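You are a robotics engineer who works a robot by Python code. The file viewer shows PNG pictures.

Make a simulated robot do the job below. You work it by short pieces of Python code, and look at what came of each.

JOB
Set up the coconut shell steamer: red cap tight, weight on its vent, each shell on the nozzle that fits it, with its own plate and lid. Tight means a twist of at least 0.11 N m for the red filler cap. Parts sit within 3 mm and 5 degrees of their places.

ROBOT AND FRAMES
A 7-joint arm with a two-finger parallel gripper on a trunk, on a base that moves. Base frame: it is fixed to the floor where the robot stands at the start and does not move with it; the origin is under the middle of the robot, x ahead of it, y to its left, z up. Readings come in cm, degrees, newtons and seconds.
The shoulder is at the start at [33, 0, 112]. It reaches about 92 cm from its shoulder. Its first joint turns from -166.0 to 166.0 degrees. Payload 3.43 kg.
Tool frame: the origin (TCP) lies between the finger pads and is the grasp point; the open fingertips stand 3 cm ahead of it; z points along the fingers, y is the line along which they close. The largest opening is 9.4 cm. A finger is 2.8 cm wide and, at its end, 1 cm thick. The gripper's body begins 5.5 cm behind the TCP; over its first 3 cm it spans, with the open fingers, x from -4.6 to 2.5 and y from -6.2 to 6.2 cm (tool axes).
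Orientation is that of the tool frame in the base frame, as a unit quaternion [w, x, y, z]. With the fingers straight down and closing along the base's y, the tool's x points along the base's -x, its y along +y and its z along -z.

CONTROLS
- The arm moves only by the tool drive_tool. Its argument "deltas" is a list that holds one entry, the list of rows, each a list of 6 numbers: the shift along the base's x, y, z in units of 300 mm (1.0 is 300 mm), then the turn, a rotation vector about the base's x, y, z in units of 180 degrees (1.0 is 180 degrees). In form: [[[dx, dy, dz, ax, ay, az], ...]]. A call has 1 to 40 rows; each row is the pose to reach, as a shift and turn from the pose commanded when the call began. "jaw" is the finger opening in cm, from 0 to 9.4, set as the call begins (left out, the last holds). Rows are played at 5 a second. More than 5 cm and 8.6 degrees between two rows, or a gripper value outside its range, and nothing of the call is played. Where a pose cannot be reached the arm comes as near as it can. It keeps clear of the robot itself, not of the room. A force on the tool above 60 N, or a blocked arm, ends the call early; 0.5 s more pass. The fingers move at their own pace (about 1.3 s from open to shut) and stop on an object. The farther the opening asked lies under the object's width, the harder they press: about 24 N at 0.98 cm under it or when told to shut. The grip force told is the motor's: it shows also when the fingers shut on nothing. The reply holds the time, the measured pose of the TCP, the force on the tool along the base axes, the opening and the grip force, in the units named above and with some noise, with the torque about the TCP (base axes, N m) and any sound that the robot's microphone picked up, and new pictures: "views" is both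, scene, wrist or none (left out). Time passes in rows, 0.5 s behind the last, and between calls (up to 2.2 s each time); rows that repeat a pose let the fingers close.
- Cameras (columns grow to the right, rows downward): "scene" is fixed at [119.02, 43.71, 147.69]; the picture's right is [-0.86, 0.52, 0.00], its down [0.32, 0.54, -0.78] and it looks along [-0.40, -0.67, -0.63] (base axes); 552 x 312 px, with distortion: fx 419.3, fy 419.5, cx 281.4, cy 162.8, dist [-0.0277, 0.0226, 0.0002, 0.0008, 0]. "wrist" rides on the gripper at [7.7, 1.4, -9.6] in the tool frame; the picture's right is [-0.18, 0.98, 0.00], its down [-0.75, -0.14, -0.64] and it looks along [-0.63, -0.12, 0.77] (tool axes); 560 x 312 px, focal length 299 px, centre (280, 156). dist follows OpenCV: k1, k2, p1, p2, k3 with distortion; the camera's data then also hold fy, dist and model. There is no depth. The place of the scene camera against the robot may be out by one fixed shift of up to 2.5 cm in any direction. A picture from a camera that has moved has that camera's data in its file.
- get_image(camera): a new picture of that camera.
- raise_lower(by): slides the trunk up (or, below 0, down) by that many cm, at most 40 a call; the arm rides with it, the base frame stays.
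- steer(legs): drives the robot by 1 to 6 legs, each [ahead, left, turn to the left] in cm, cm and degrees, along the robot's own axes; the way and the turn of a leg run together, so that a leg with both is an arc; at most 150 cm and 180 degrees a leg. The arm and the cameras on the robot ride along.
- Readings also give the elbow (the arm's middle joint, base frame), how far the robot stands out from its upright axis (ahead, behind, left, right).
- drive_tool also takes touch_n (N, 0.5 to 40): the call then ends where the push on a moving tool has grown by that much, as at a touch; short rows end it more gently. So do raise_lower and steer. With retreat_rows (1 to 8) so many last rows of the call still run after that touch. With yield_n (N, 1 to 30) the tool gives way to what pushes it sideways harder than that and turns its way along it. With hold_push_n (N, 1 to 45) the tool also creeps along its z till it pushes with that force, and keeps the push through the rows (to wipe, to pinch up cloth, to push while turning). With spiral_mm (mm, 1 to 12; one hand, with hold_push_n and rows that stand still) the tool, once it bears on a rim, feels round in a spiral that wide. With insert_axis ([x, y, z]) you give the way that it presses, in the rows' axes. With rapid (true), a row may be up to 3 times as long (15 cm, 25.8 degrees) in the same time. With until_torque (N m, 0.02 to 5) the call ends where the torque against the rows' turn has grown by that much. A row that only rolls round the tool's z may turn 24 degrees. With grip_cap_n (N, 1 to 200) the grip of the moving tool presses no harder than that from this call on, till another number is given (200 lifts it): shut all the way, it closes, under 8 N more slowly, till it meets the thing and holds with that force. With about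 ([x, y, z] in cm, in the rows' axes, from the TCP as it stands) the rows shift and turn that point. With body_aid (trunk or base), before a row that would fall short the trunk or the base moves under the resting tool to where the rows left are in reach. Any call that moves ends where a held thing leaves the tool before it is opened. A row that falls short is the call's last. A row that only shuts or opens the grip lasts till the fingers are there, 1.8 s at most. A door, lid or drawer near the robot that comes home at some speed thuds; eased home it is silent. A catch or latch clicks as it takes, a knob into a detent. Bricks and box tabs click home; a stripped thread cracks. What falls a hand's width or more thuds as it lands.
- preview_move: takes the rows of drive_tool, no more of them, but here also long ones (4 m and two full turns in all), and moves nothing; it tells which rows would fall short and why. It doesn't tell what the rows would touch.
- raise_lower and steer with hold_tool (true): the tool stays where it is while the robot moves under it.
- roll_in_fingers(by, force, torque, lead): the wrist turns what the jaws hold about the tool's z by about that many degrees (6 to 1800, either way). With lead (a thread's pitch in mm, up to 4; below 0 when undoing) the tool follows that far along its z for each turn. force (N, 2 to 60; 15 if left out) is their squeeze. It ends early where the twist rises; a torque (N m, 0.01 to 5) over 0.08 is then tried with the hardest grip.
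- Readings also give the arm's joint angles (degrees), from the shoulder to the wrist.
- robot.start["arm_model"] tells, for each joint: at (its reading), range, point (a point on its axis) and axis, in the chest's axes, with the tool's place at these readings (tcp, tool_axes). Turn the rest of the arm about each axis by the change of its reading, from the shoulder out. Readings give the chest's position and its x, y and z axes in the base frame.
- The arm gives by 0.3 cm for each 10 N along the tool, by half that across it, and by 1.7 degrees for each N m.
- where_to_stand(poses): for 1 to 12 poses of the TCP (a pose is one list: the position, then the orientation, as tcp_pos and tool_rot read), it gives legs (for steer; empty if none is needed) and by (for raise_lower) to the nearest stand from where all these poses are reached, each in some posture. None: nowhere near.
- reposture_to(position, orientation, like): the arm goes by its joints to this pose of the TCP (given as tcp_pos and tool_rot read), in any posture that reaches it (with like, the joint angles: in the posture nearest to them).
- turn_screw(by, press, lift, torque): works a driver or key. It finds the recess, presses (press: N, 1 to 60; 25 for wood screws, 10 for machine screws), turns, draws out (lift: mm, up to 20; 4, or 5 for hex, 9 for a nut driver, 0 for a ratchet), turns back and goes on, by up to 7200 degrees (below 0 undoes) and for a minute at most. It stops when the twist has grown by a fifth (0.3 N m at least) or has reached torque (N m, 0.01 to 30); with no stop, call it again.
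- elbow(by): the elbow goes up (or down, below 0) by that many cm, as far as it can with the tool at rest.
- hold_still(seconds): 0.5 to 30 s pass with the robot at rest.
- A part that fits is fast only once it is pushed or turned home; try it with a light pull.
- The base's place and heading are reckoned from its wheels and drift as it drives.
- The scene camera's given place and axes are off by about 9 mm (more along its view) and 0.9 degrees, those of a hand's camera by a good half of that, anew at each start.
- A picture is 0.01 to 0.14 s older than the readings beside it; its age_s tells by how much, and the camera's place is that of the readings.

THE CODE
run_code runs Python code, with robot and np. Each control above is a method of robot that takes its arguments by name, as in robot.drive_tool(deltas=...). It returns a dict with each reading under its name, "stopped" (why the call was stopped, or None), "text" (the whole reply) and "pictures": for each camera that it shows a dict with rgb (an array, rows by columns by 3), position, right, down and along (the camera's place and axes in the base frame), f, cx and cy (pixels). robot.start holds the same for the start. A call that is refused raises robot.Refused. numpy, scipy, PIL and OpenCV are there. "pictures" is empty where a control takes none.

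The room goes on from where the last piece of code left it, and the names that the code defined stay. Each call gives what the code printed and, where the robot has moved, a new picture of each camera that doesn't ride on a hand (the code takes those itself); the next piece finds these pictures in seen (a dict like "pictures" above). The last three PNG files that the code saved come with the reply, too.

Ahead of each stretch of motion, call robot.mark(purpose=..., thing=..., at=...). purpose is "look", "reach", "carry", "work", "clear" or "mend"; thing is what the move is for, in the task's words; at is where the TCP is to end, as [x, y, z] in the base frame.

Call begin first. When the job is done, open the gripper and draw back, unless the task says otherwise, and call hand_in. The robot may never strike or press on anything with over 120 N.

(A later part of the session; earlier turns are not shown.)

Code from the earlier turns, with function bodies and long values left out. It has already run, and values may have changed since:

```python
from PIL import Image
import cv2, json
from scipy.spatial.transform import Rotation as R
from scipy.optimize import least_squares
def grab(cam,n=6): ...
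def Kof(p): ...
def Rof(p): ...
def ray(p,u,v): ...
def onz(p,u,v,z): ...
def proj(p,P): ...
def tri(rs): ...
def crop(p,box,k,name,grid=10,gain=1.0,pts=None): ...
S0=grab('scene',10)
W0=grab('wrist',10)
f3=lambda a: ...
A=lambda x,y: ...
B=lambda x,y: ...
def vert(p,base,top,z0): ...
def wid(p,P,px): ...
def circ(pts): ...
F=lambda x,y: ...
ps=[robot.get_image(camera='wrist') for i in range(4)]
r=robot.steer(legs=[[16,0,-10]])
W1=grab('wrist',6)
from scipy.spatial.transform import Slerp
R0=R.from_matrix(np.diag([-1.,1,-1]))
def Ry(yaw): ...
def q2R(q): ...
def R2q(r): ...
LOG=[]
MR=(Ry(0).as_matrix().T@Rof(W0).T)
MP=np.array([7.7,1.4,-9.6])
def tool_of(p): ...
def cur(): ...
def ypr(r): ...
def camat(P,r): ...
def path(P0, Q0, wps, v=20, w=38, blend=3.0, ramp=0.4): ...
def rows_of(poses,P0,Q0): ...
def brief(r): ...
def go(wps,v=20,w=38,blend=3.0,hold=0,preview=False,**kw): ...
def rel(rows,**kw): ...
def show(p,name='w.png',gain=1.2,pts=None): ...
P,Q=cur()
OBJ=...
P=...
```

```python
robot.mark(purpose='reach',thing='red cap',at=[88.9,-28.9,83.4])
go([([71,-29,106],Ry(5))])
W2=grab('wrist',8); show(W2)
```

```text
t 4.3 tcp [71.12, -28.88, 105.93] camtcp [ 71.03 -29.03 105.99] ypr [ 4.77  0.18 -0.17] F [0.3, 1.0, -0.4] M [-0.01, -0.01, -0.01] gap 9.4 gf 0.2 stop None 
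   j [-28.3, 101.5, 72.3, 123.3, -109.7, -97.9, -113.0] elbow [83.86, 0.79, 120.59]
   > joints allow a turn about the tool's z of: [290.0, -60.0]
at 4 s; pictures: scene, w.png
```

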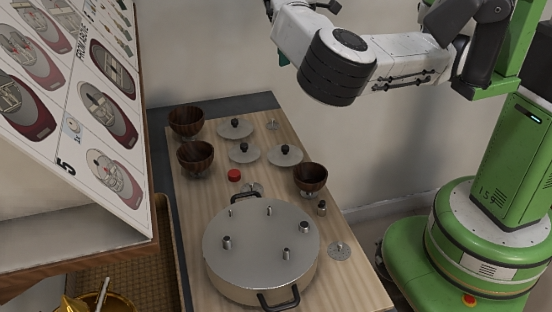

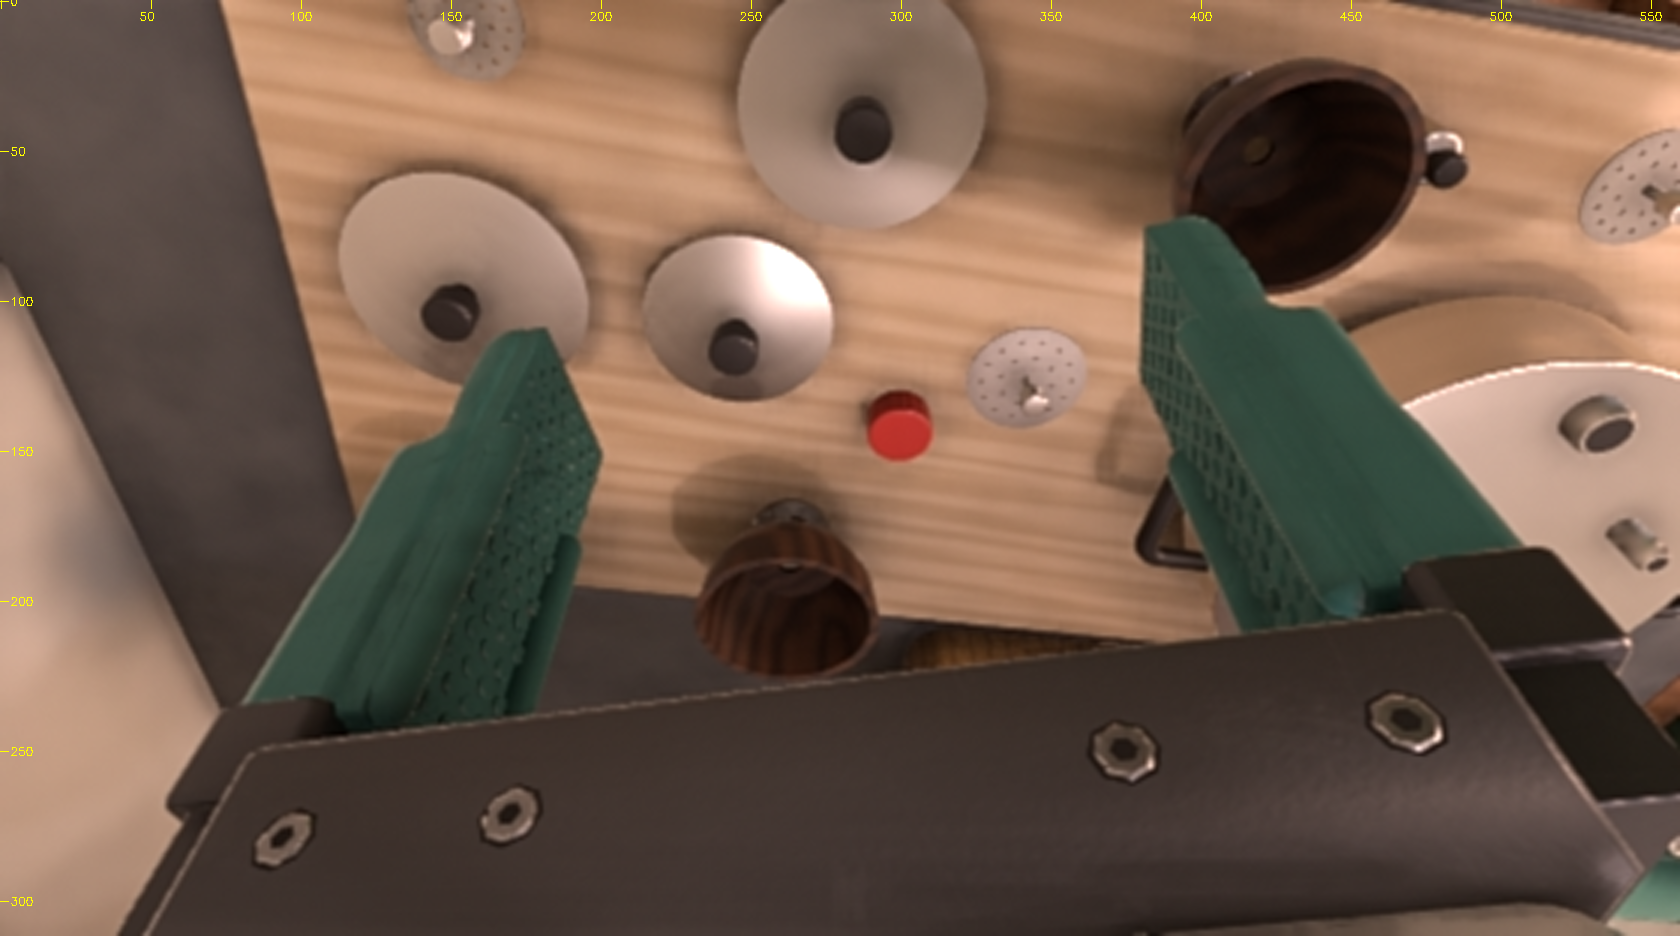

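```python
ct=camat([0,0,0],R.identity())
for q in [(545,329),(602,455),(1145,228),(1141,378)]:
    o,r=ray(ct,*F(*q)); y=4.7*np.sign(q[0]-800)
    print(q,o+r*(3-o[2])/r[2],o+r*(y-o[1])/r[1])
crop(W2,(110,95,220,245),7,'a.png',gain=1.5)
crop(W1,(360,60,470,210),7,'b.png',gain=1.5)
crop(W2,(380,10,500,105),10,'c.png',gain=3)
```

```text
(545, 329) [ 1.12 -4.69  3.  ] [ 1.11 -4.7   3.02]
(602, 455) [-1.55 -4.7   3.  ] [-1.55 -4.7   2.99]
(1145, 228) [1.12 4.82 3.  ] [1.35 4.7  2.55]
(1141, 378) [-1.63  4.84  3.  ] [-1.25  4.7   2.49]
at 4 s; pictures: a.png, b.png, c.png
```

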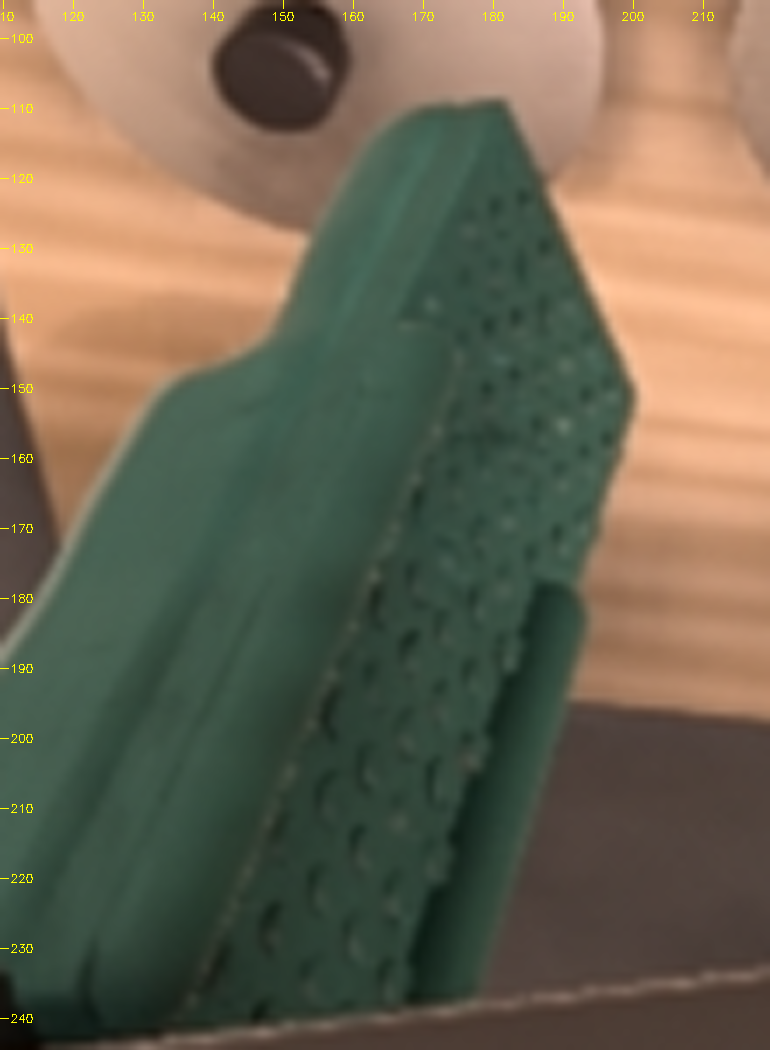

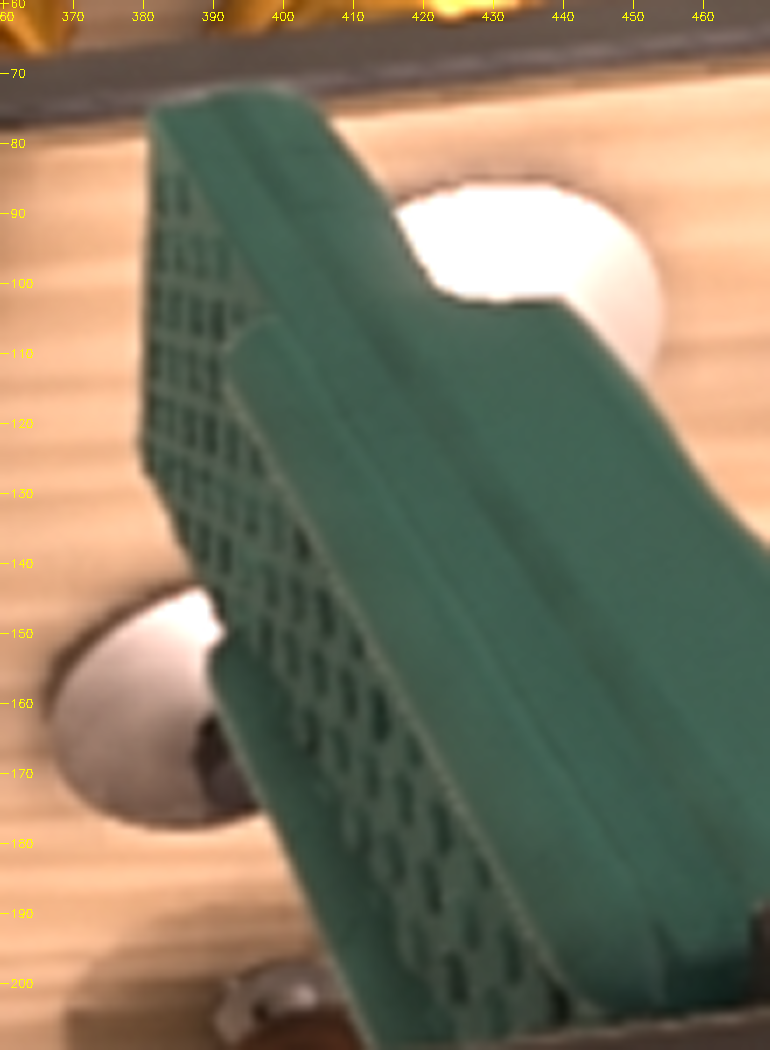

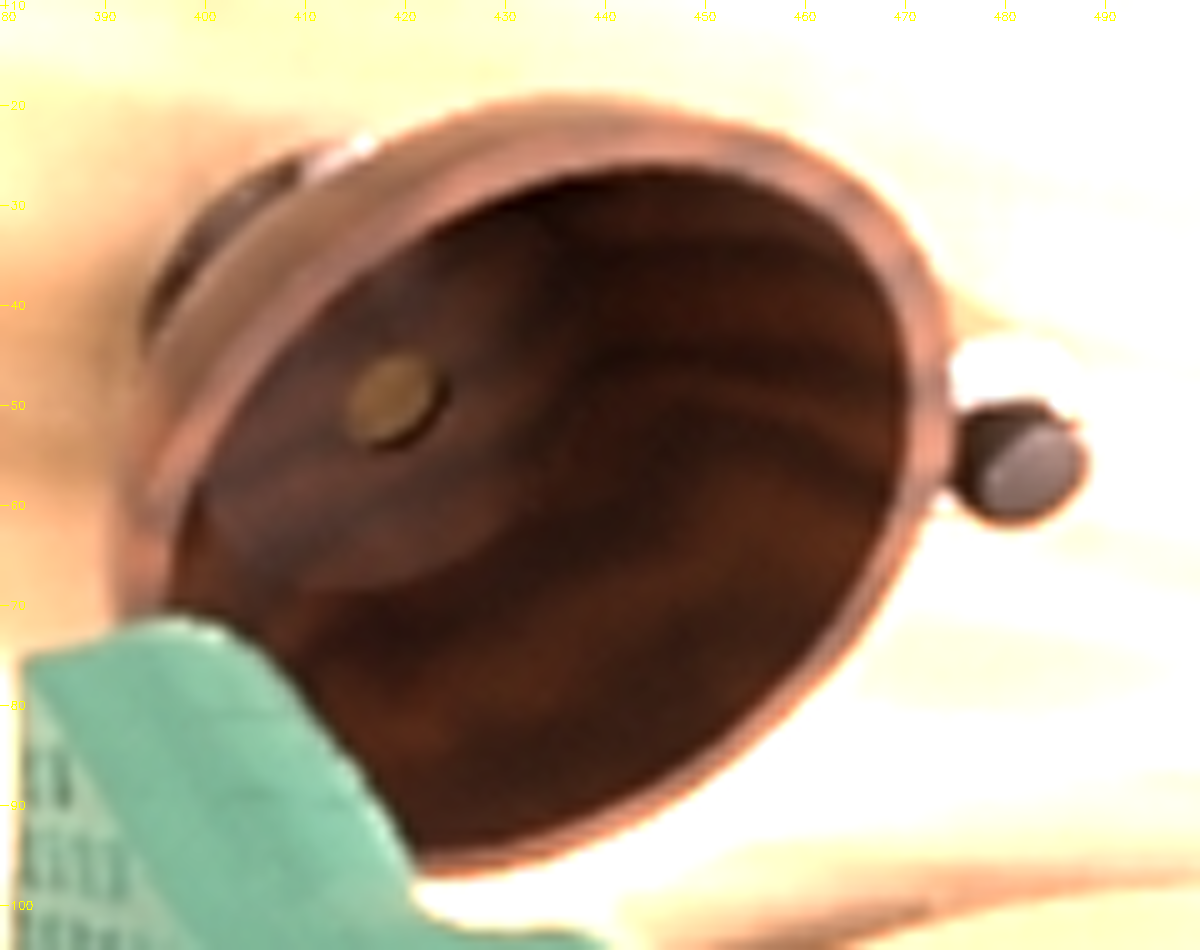

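```python
go([([86.5,-28.6,97],Ry(-15))])
W3=grab('wrist',8); show(W3,gain=1.5)
```

```text
t 6.6 tcp [86.3, -28.6, 96.96] camtcp [ 86.33 -28.56  97.13] ypr [-14.69  -0.29   0.01] F [0.7, 0.3, -0.2] M [0.02, -0.01, -0.02] gap 9.4 gf 0.0 stop None 
   j [-33.1, 90.7, 82.0, 104.5, -92.5, -97.6, -67.0] elbow [84.38, 3.85, 113.21]
   > joints allow a turn about the tool's z of: [240.0, -100.0]
at 7 s; pictures: scene, w.png
```

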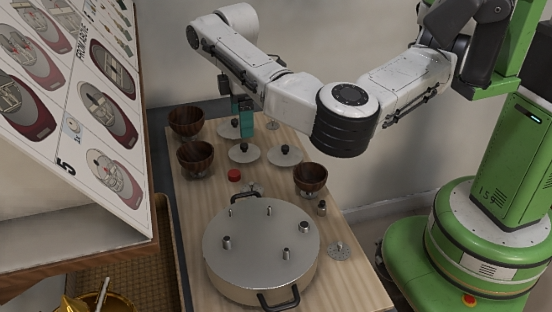

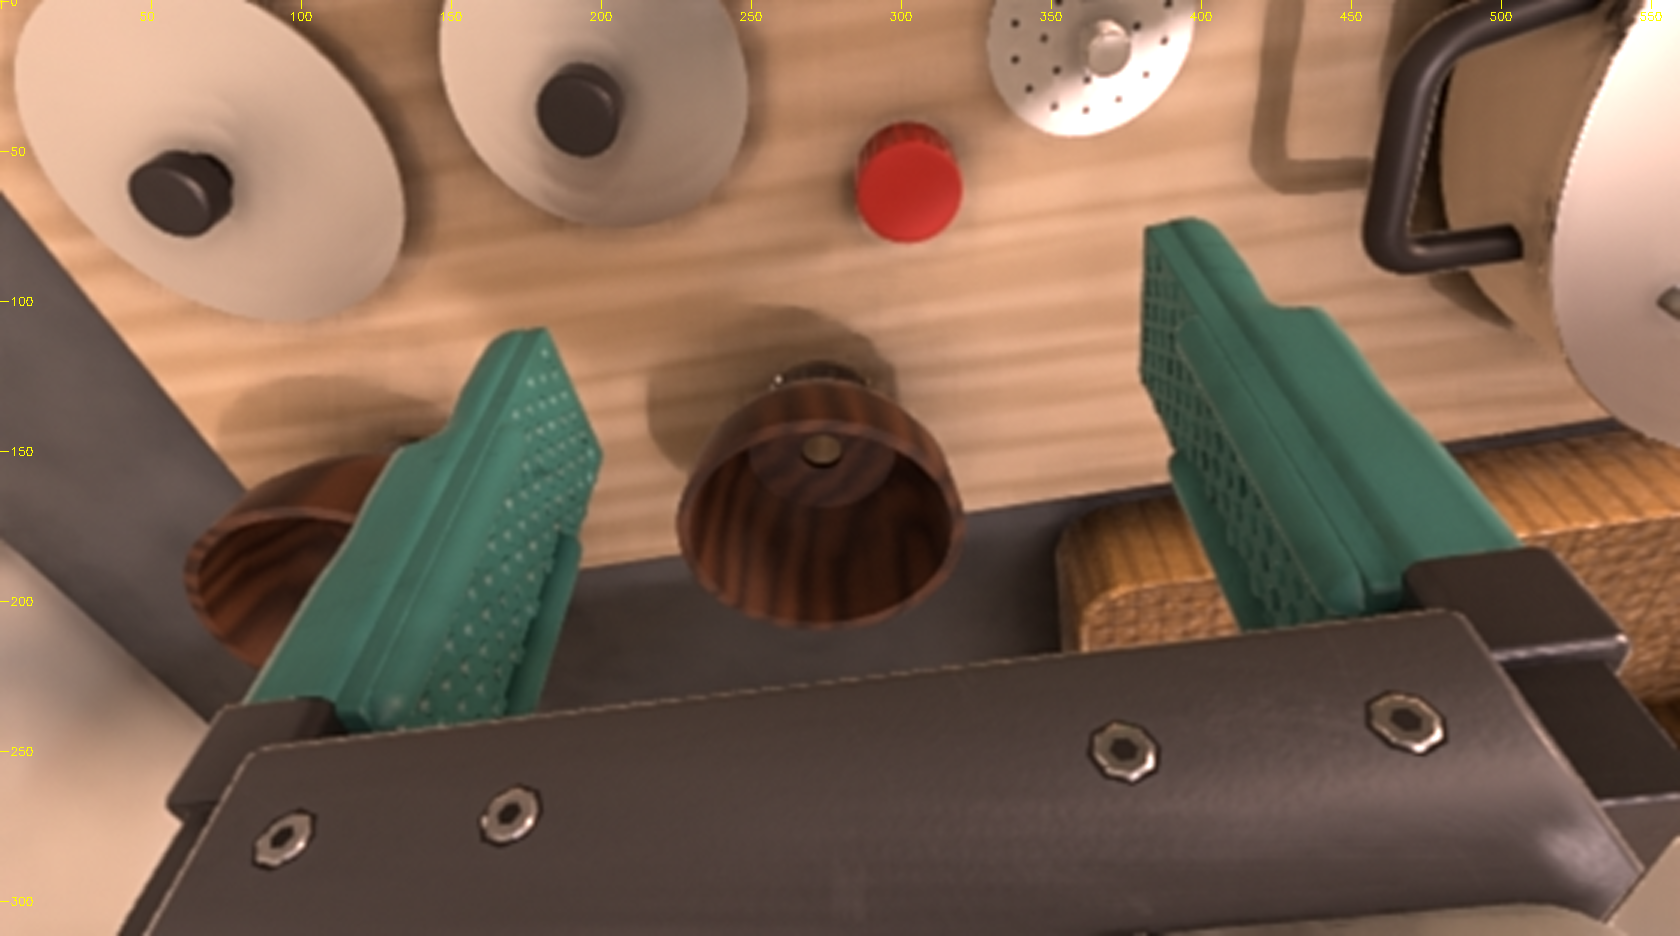

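```python
from scipy.ndimage import map_coordinates, gaussian_filter
V=dict(S0=S0,W0=W0,W1=W1,W2=W2,W3=W3)
CAL=dict(w=np.zeros(6),s=np.zeros(6),v={})
C=dict(cap=[88.9,-28.85,81.75,1.55],lidL=[79.45,-47.8,80.5,5.3],lidS=[82.3,-36.4,80.5,4.3],lidM=[73.65,-29.95,80.5,4.8],plS=[69.3,-43.9,80.2,2.0],plL=[87.25,-22.75,80.2,2.8],plM=[80.6,2.5,80.2,2.45],
 shL=[92.05,-50.5,87.4,5.0],shM=[95.75,-35.2,86.8,4.5],shS=[76.25,-14.85,86.35,4.0],pot=[94.8,-4,86,11.3])
C={k:np.array(v,float) for k,v in C.items()}; OBS={}
def wcal(p,w=None,dv=None):
    w=CAL['w'] if w is None else w
    if '_t' not in p: P,Q=tool_of(p); p['_t']=(P,Q.as_matrix())
    P,Q=p['_t']
    if dv is not None: P=P+dv[:3]; Q=R.from_rotvec(np.radians(dv[3:])).as_matrix()@Q
    M=Q@R.from_rotvec(np.radians(w[3:])).as_matrix()@MR
    q=dict(p); q.update(position=P+Q@(MP+w[:3]),right=M[:,0],down=M[:,1],along=M[:,2]); return q
def scal(p,s=None):
    s=CAL['s'] if s is None else s
    M=R.from_rotvec(np.radians(s[3:])).as_matrix()@Rof(p).T
    q=dict(p); q.update(position=p['position']+s[:3],right=M[:,0],down=M[:,1],along=M[:,2]); return q
def cam(n): return scal(V[n]) if n[0]=='S' else wcal(V[n],dv=CAL['v'].get(n))
def toolcam(w=None): return wcal(camat([0,0,0],R.identity()),w)
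def ring(c,n=72,nrm=None):
    a=np.arange(n)*2*np.pi/n; P=np.c_[np.cos(a),np.sin(a),0*a]*c[3]
    if nrm is not None: P=R.align_vectors([nrm],[[0,0,1]])[0].apply(P)
    return P+np.array(c[:3])
def gmask(p):
    im=p['rgb']; m=np.zeros(im.shape[:2],np.uint8)
    m[(im[...,1]>im[...,0]*1.12+2)]=1
    if 'dist' not in p: cv2.fillPoly(m,[np.array([(38,312),(55,265),(72,234),(111,231),(113,245),(470,203),(468,188),(517,181),(545,214),(560,250),(560,312)])],1)
    return cv2.dilate(cv2.morphologyEx(m,cv2.MORPH_OPEN,np.ones((2,2),np.uint8)),np.ones((7,7),np.uint8))
def edges(p,uv,search=6,win=2.0,ang=None,shift=(0,0),thr=5,sign=0):
    im=gaussian_filter(p['rgb'].astype(float),(.5,.5,0)); H,W=im.shape[:2]; mk=gmask(p)
    uv=uv+shift; t=np.roll(uv,-1,0)-np.roll(uv,1,0); n=np.c_[t[:,1],-t[:,0]]; n/=np.linalg.norm(n,axis=1)[:,None]
    c=uv.mean(0); n*=np.sign(((uv-c)*n).sum(1))[:,None]
    keep=np.ones(len(uv),bool)
    if ang is not None:
        a=np.degrees(np.arctan2((uv-c)[:,1],(uv-c)[:,0])); keep=np.any([(a-a0)%360<=(a1-a0) for a0,a1 in ang],0)
    uv=uv[keep];n=n[keep]
    smp=lambda q:np.stack([map_coordinates(im[...,k],[q[...,1],q[...,0]],order=1,mode='nearest') for k in range(3)],-1)
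    def ok(q):
        i=np.round(q).astype(int); g=(i[:,0]>2)&(i[:,0]<W-3)&(i[:,1]>2)&(i[:,1]<H-3); g[g]=mk[i[g,1],i[g,0]]==0; return g
    def grad(q,n):
        d=smp(q+.6*n)-smp(q-.6*n); return np.linalg.norm(d,axis=-1) if sign==0 else np.maximum(0,sign*d.sum(-1)/1.7)
    best=(-1,0,0)
    for dx in np.arange(-search,search+.1,.5):
        for dy in np.arange(-search,search+.1,.5):
            q=uv+[dx,dy];g=ok(q)
            if g.sum()>5:
                sc=np.sqrt(grad(q[g],n[g])).mean()
                if sc>best[0]: best=(sc,dx,dy)
    q=uv+best[1:];g=ok(q);q=q[g];n=n[g]
    if len(q)==0: return q
    s=np.arange(-win,win+.01,.1); G=grad(q[:,None]+s[None,:,None]*n[:,None],n[:,None]); G=gaussian_filter(G,(0,3),mode='nearest'); i=G.argmax(1)
    g=(i>0)&(i<len(s)-1)&(G.max(1)>thr)
    return (q+s[i][:,None]*n)[g]
def obs(v,c,**kw):
    e=edges(V[v],proj(cam(v),ring(C[c])),**kw)
    if len(e)>5: OBS[(v,c)]=e
    else: print('none',v,c)
def norm_pts(p,e):
    d=p.get('dist',None); xy=cv2.undistortPoints(np.array(e,float)[:,None],Kof(p),np.array(d,float) if d is not None else None)[:,0]; return np.c_[xy,np.ones(len(xy))]
def cres(p,h,c,Rc=None):
    M=np.array([p['right'],p['down'],p['along']]); E=np.eye(3) if Rc is None else Rc
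    Hm=M@np.c_[E[:,0]*c[3],E[:,1]*c[3],c[:3]-p['position']]; Hi=np.linalg.inv(Hm); Q=Hi.T@np.diag([1,1,-1.])@Hi
    g=h@Q; return (g*h).sum(1)/(2*np.linalg.norm(g[:,:2],axis=1))*p['f']
FING=[((181.6,108.8),(1,-1)),((200.5,151.3),(-1,-1)),((380.8,75.2),(1,1)),((379.6,125.8),(-1,1))]
CON=[]; EXTRA=[]
def solve(verbose=True):
    cs=sorted({c for v,c in OBS}); vs=sorted({v for v,c in OBS if v[0]=='W'})
    x0=np.r_[CAL['w'],CAL['s'],np.concatenate([CAL['v'].get(v,np.zeros(6)) for v in vs]),np.concatenate([C[c] for c in cs])]
    H={k:norm_pts(V[k[0]],e) for k,e in OBS.items()}
    def un(x): return x[:6],x[6:12],{v:x[12+6*i:18+6*i] for i,v in enumerate(vs)},{c:x[12+6*len(vs)+4*i:16+6*len(vs)+4*i] for i,c in enumerate(cs)}
    def f(x,rep=False):
        w,s,dv,cc=un(x); cams={v:wcal(V[v],w,dv[v]) for v in vs}; sc=scal(S0,s); out=[]
        for (v,c),h in H.items():
            r=cres(sc if v[0]=='S' else cams[v],h,cc[c])
            if rep: print(f'{v}:{c} n{len(r)} {np.median(r):.2f}/{np.median(abs(r)):.2f}',end=' | ')
            r=r/0.4; r=np.sign(r)*np.sqrt(np.log1p(r*r)); out.append(r*np.sqrt(min(1,25/len(r))))
        tc=toolcam(w); M=np.array([tc['right'],tc['down'],tc['along']])
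        for uv,(a,b) in FING:
            q=M@(np.array([a*1.35,b*4.72,3.0])-tc['position']); out.append((q[:2]/q[2]*298.7+[280,156]-uv)/1.5)
        out+= [w/np.r_[[.35]*3,[.4]*3],s/np.r_[[1.5]*3,[1.]*3]]
        for v in vs: out.append(dv[v]/(np.r_[.5,.5,.1,.1,.1,.5] if v=='W0' else np.r_[[.04]*3,[.08]*3]))
        for c in cs: out.append((cc[c]-C[c])/3)
        for g in CON: out.append(np.atleast_1d(g(cc)))
        for g in EXTRA: out.append(np.atleast_1d(g(tc)))
        return np.concatenate(out)
    o=least_squares(f,x0,method='lm',max_nfev=40*len(x0),xtol=1e-5,ftol=1e-5); w,s,dv,cc=un(o.x); CAL.update(w=w,s=s,v=dv); C.update(cc)
    sd=un(np.sqrt(np.diag(np.linalg.inv(o.jac.T@o.jac))))
    if verbose: f(o.x,True)
    print('\nw',w,'sd',sd[0],'\ns',s)
    if verbose: print({k:v for k,v in dv.items()})
    for c in cs: print(c,C[c],sd[3][c])
def overlay(v,name,box=None,k=3,gain=1.3):
    p=V[v]; box=box or (0,0,p['rgb'].shape[1],p['rgb'].shape[0])
    crop(p,box,k,name,grid=50 if k<5 else 10,gain=gain,pts=np.concatenate([e for (a,c),e in OBS.items() if a==v]))
for c in ('lidL','lidS','lidM'): obs('S0',c,search=2,ang=[(-65,245)],win=1.5)
obs('S0','plS',search=2,ang=[(-65,245)],win=1.5);obs('S0','plM',search=2,ang=[(-55,245)],win=1.5);obs('S0','plL',search=2,ang=[(165,255),(285,380)],win=1.5)
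obs('S0','cap',search=1,win=1.2); obs('S0','pot',search=1,ang=[(175,365)])
for c in ('shL','shM','shS'): obs('S0',c,search=1,ang=[(180,360)],win=1.5)
for c in ('lidL','lidS','lidM','plS','plM'): obs('W0',c,win=1.5)
for c in ('lidL','plS'): obs('W1',c)
for c in ('lidL','lidS','lidM','plS','plM','plL'): obs('W2',c,search=9)
obs('W2','cap',search=6,win=1.2);obs('W2','shS',ang=[(-50,140)],search=8);obs('W2','shM',ang=[(0,180)],search=8)
for c in ('lidL','lidS','plL'): obs('W3',c,search=10)
obs('W3','cap',search=8,win=1.5);obs('W3','shM',ang=[(-10,190)],search=8)
overlay('S0','a.png',(155,95,365,312),5);overlay('W2','b.png');overlay('W3','c.png')
solve()
```

```text
S0:lidL n57 0.00/0.18 | S0:lidS n54 -0.03/0.17 | S0:lidM n62 -0.23/0.24 | S0:plS n66 0.19/0.21 | S0:plM n63 -0.08/0.13 | S0:plL n41 0.01/0.13 | S0:cap n68 -0.05/0.09 | S0:pot n32 0.00/0.22 | S0:shL n28 0.00/0.13 | S0:shM n36 0.14/0.17 | S0:shS n32 -0.02/0.12 | W0:lidL n66 -0.03/0.12 | W0:lidS n46 -0.05/0.11 | W0:lidM n69 -0.33/0.33 | W0:plS n65 -0.07/0.18 | W0:plM n38 0.10/0.14 | W1:lidL n69 -0.06/0.11 | W1:plS n59 -0.02/0.26 | W2:lidL n32 0.47/0.86 | W2:lidS n52 0.64/0.81 | W2:lidM n40 1.04/1.04 | W2:plS n21 -7.01/7.32 | W2:plM n28 0.01/0.19 | W2:plL n72 -0.04/0.14 | W2:cap n67 -0.12/0.17 | W2:shS n28 -6.68/15.27 | W2:shM n31 -0.29/0.41 | W3:lidL n8 4.59/4.59 | W3:lidS n14 4.94/16.11 | W3:plL n20 -10.73/10.73 | W3:cap n33 0.13/0.37 | W3:shM n24 0.03/0.65 | 
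w [ 0.22 -0.1   0.04 -0.13 -0.05 -0.06] sd [0.07 0.05 0.09 0.15 0.13 0.14] 
s [ 1.39  0.01  0.13  0.44  0.75 -0.18]
{'W0': array([ 0.24, -0.02, -0.01, -0.07,  0.03,  0.04]), 'W1': array([ 0.01,  0.02,  0.01,  0.04, -0.03,  0.02]), 'W2': array([-0.03, -0.04, -0.01, -0.06,  0.04,  0.09]), 'W3': array([ 0.02,  0.02,  0.  ,  0.07, -0.05, -0.11])}
cap [ 89.21 -28.23  81.75   1.56] [0.09 0.07 0.15 0.01]
lidL [ 79.94 -46.69  80.91   5.23] [0.1  0.09 0.15 0.02]
lidM [ 74.16 -28.99  80.91   4.8 ] [0.08 0.07 0.15 0.02]
lidS [ 82.81 -35.25  80.87   4.25] [0.09 0.08 0.15 0.02]
plL [ 87.62 -22.08  80.36   2.8 ] [0.1  0.07 0.15 0.02]
plM [80.75  2.9  80.03  2.52] [0.12 0.12 0.18 0.01]
plS [ 69.63 -43.11  80.21   2.1 ] [0.09 0.09 0.16 0.01]
pot [95.12 -3.77 85.7  11.32] [0.93 1.72 2.25 0.41]
shL [ 92.26 -50.44  87.18   4.56] [0.74 2.45 1.58 0.13]
shM [ 96.09 -34.43  86.7    4.48] [0.12 0.08 0.15 0.03]
shS [ 78.58 -11.67  89.35   3.8 ] [0.1  0.1  0.15 0.05]
at 7 s; pictures: a.png, b.png, c.png
```

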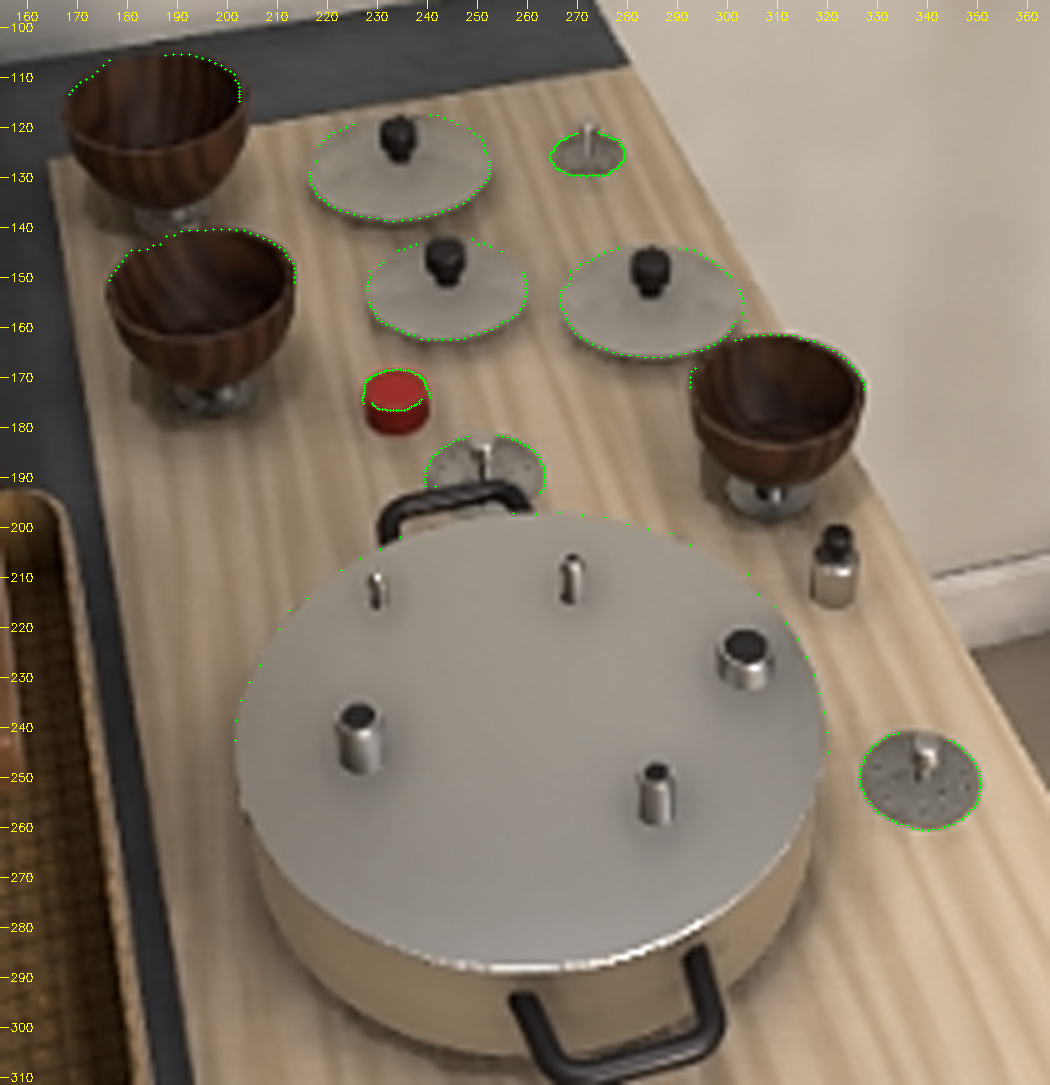

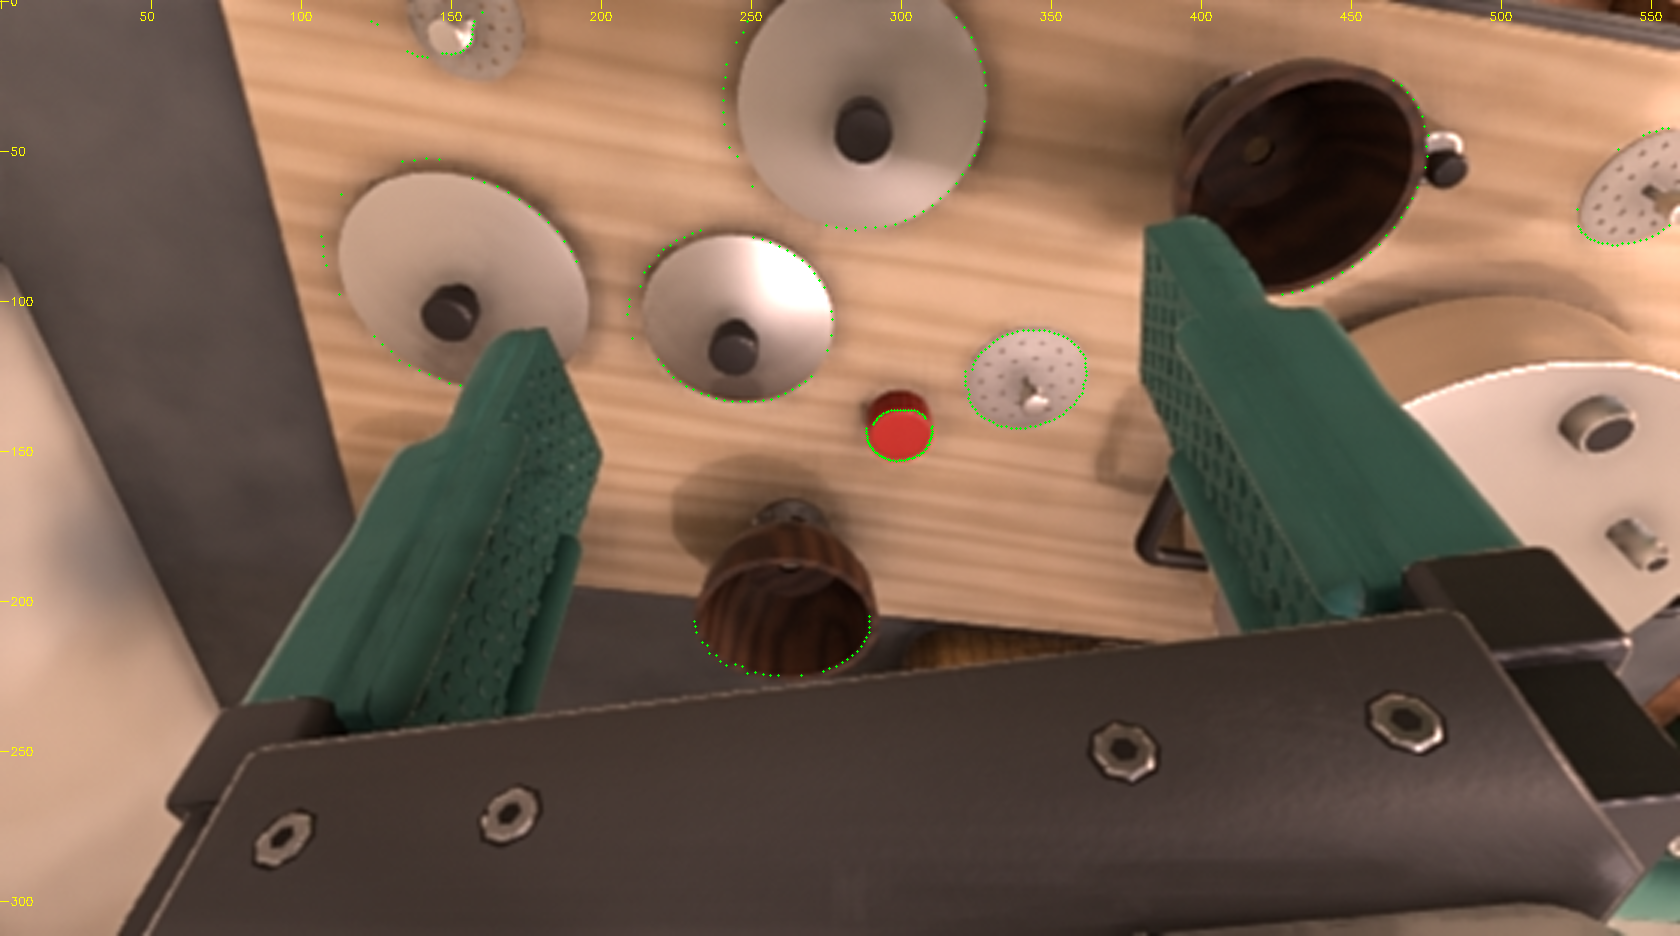

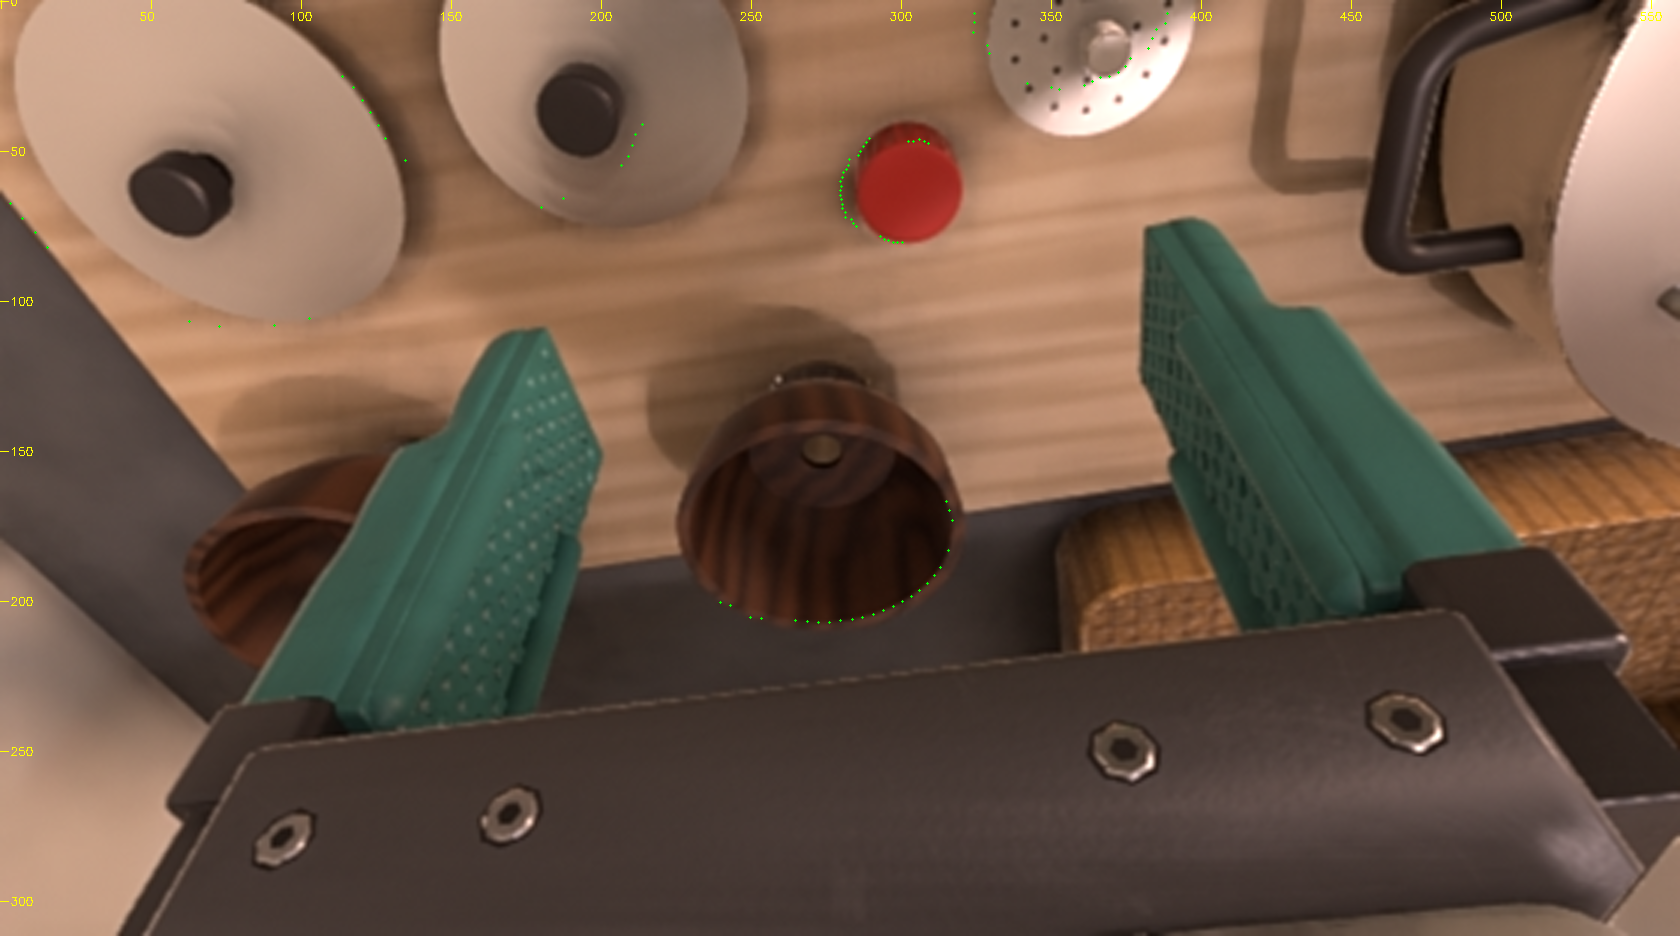

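```python
C['shS']=np.array([76.6,-14.2,86.2,4.0]);C['shL']=np.array([92.5,-49.5,87.5,5.0])
CON=[lambda c:(c['plS'][2]-c['plL'][2])/.03,lambda c:(c['plM'][2]-c['plL'][2])/.03,lambda c:(c['shL'][3]-5)/.1]
for it in range(2):
    for c in ('shL','shM','shS'): obs('S0',c,search=2,ang=[(180,360)],win=1.2)
    for c in ('lidL','lidS','lidM','plS','plM','plL'): obs('W2',c,search=4)
    obs('W2','shS',ang=[(-50,140)],search=6);obs('W2','shM',ang=[(0,180)],search=3)
    for c in ('lidL','lidS','plL'): obs('W3',c,search=9 if it==0 else 2)
    obs('W3','cap',search=8,win=1.5,thr=3);obs('W3','shM',ang=[(-10,190)],search=8)
    solve(it==1)
overlay('W2','b.png');overlay('W3','c.png')
```

```text
w [ 0.11 -0.21  0.02 -0.49  0.32 -0.18] sd [0.06 0.04 0.09 0.1  0.1  0.12] 
s [ 2.33  1.77  1.45  0.84  0.47 -0.  ]
cap [ 89.88 -27.96  80.67   1.58] [0.09 0.06 0.13 0.01]
lidL [ 80.52 -46.58  79.86   5.31] [0.08 0.07 0.13 0.01]
lidM [ 74.56 -28.56  79.92   4.81] [0.08 0.06 0.13 0.02]
lidS [ 83.43 -34.95  79.85   4.32] [0.08 0.06 0.13 0.01]
plL [ 88.28 -21.64  79.2    2.9 ] [0.09 0.06 0.13 0.01]
plM [81.16  4.01 79.18  2.57] [0.12 0.11 0.13 0.01]
plS [ 70.06 -42.98  79.19   2.12] [0.08 0.07 0.13 0.01]
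pot [95.85 -2.89 84.81 11.64] [0.91 1.71 2.27 0.41]
shL [ 94.2  -48.91  87.91   5.03] [0.79 2.3  1.44 0.1 ]
shM [ 96.89 -34.46  85.76   4.49] [0.11 0.07 0.13 0.03]
shS [ 76.85 -13.72  85.63   4.08] [0.09 0.08 0.12 0.03]
S0:lidL n57 0.00/0.15 | S0:lidS n54 -0.05/0.11 | S0:lidM n62 0.02/0.16 | S0:plS n66 0.18/0.18 | S0:plM n63 -0.07/0.14 | S0:plL n41 0.10/0.16 | S0:cap n68 -0.03/0.08 | S0:pot n32 -0.01/0.19 | S0:shL n19 0.07/0.30 | S0:shM n37 0.08/0.22 | S0:shS n30 -0.00/0.10 | W0:lidL n66 -0.06/0.09 | W0:lidS n46 -0.02/0.10 | W0:lidM n69 0.05/0.11 | W0:plS n65 -0.08/0.19 | W0:plM n38 0.12/0.19 | W1:lidL n69 -0.04/0.12 | W1:plS n59 0.04/0.26 | W2:lidL n57 0.01/0.10 | W2:lidS n71 -0.07/0.17 | W2:lidM n54 -0.01/0.09 | W2:plS n40 -0.07/0.25 | W2:plM n29 -0.01/0.19 | W2:plL n72 -0.18/0.20 | W2:cap n67 -0.07/0.13 | W2:shS n28 -0.03/0.09 | W2:shM n31 0.07/0.13 | W3:lidL n51 0.08/0.13 | W3:lidS n44 0.09/0.10 | W3:plL n41 0.01/0.09 | W3:cap n71 0.02/0.11 | W3:shM n36 -0.07/0.23 | 
w [ 0.1  -0.21  0.03 -0.48  0.33 -0.17] sd [0.06 0.04 0.09 0.1  0.09 0.12] 
s [ 2.28  1.81  1.52  0.84  0.4  -0.01]
{'W0': array([ 0.06, -0.1 ,  0.03, -0.08,  0.01,  0.26]), 'W1': array([ 0.01, -0.01, -0.  , -0.01,  0.  , -0.  ]), 'W2': array([0.  , 0.02, 0.  , 0.06, 0.01, 0.  ]), 'W3': array([-0.01, -0.02, -0.  ,  0.02, -0.01, -0.  ])}
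cap [ 89.88 -27.96  80.65   1.58] [0.09 0.06 0.13 0.01]
lidL [ 80.53 -46.59  79.84   5.31] [0.08 0.07 0.12 0.01]
lidM [ 74.57 -28.55  79.89   4.81] [0.08 0.06 0.13 0.01]
lidS [ 83.43 -34.95  79.83   4.32] [0.08 0.06 0.12 0.01]
plL [ 88.29 -21.64  79.17   2.9 ] [0.09 0.06 0.12 0.01]
plM [81.17  4.02 79.15  2.57] [0.12 0.11 0.13 0.01]
plS [ 70.06 -42.99  79.16   2.13] [0.08 0.07 0.12 0.01]
pot [95.87 -2.88 84.79 11.65] [0.9  1.7  2.27 0.41]
shL [ 94.68 -47.54  88.8    5.04] [0.77 2.28 1.43 0.1 ]
shM [ 96.89 -34.5   85.8    4.45] [0.11 0.07 0.13 0.02]
shS [ 76.85 -13.71  85.61   4.07] [0.09 0.08 0.12 0.03]
at 7 s; pictures: b.png, c.png
```

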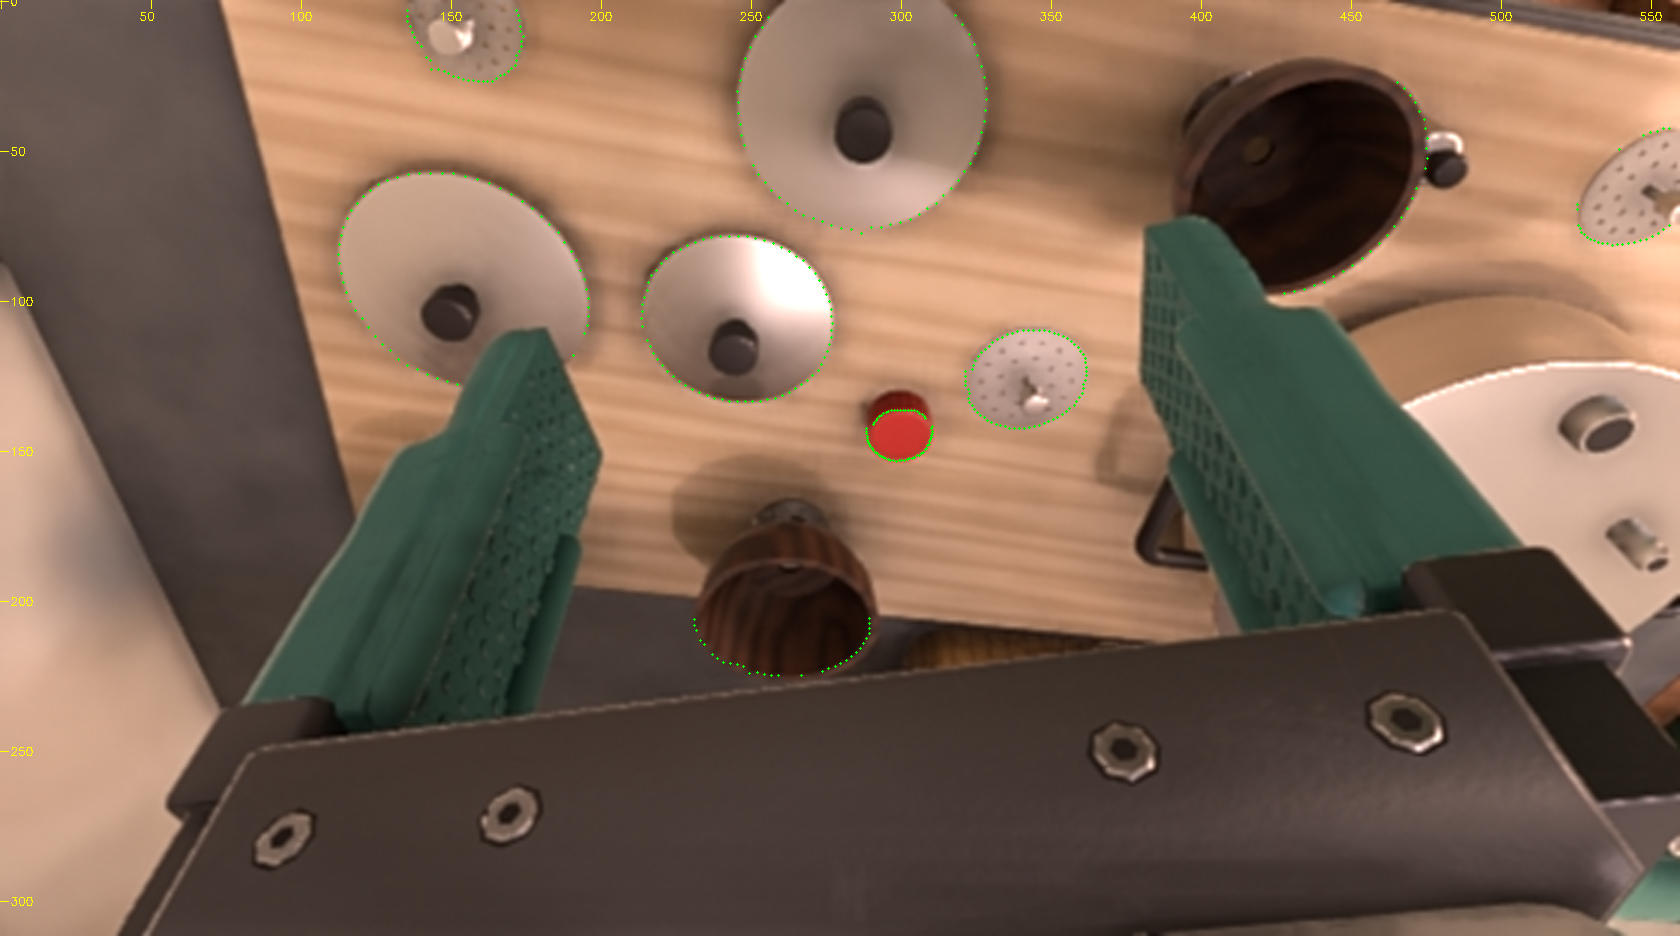

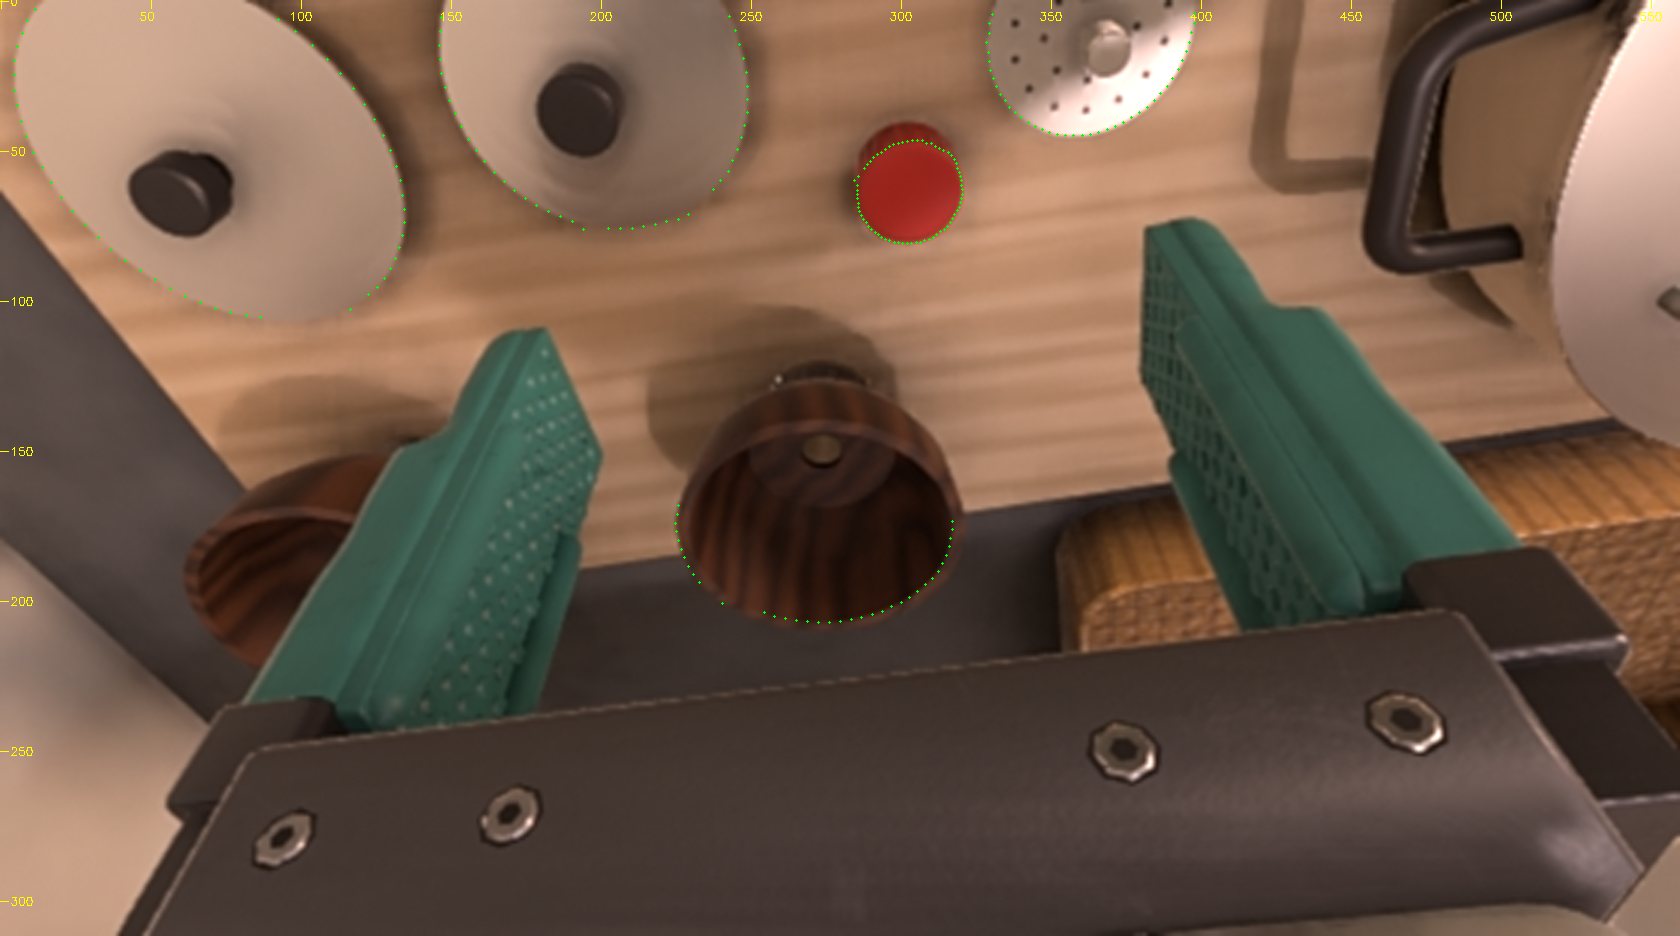

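```python
CMD=[np.array([86.47,-28.57,97.01]),R.from_euler('ZYX',[-14.77,-0.18,0.17],degrees=True)*R0]
def after(r,rows,kw):
    if r['stopped'] or any(k in kw for k in ('hold_push_n','yield_n','about')) or 'ended' in r['text']:
        P,Q=cur(); CMD[:]=[P,Q]
    else:
        a=np.array(rows[-1]); CMD[:]=[CMD[0]+a[:3]*30,R.from_rotvec(a[3:]*np.pi)*CMD[1]]
        P,Q=cur()
        if np.linalg.norm(P-CMD[0])>.4: print('   cmd mismatch',CMD[0]); CMD[:]=[P,Q]
def go(wps,v=20,w=38,blend=3.0,hold=0,pre=0,preview=False,**kw):
    P0,Q0=CMD; rows=[[0.]*6]*pre+rows_of(path(P0,Q0,wps,v,w,blend),P0,Q0); rows+= [rows[-1]]*hold
    if preview: print(len(rows),robot.preview_move(deltas=[rows])['text']); return
    r=robot.drive_tool(deltas=[rows],**kw); brief(r); after(r,rows,kw); return r
def rel(rows,**kw):
    rows=[[float(x) for x in np.r_[np.array(a[:3])/30,np.array(a[3:] if len(a)>3 else [0,0,0])/180]] for a in rows]
    r=robot.drive_tool(deltas=[rows],**kw); brief(r); after(r,rows,kw); return r
go([([89.88,-27.96,88],Ry(-20)),([89.88,-27.96,82.45],None)],v=15,jaw=4.8)
V['W4']=grab('wrist',8); show(V['W4'],gain=1.5,pts=proj(cam('W4'),ring(C['cap'])))
```

```text
t 8.7 tcp [89.87, -28.08, 82.24] camtcp [ 89.83 -28.02  82.36] ypr [-20.1    0.12  -0.02] F [0.2, 0.0, -0.2] M [0.01, -0.04, 0.01] gap 4.83 gf 0.0 stop None 
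   j [-33.8, 79.3, 93.9, 96.9, -79.0, -87.6, -53.7] elbow [83.3, 4.2, 104.84]
   > joints allow a turn about the tool's z of: [220.0, -130.0]
at 9 s; pictures: scene, w.png
```

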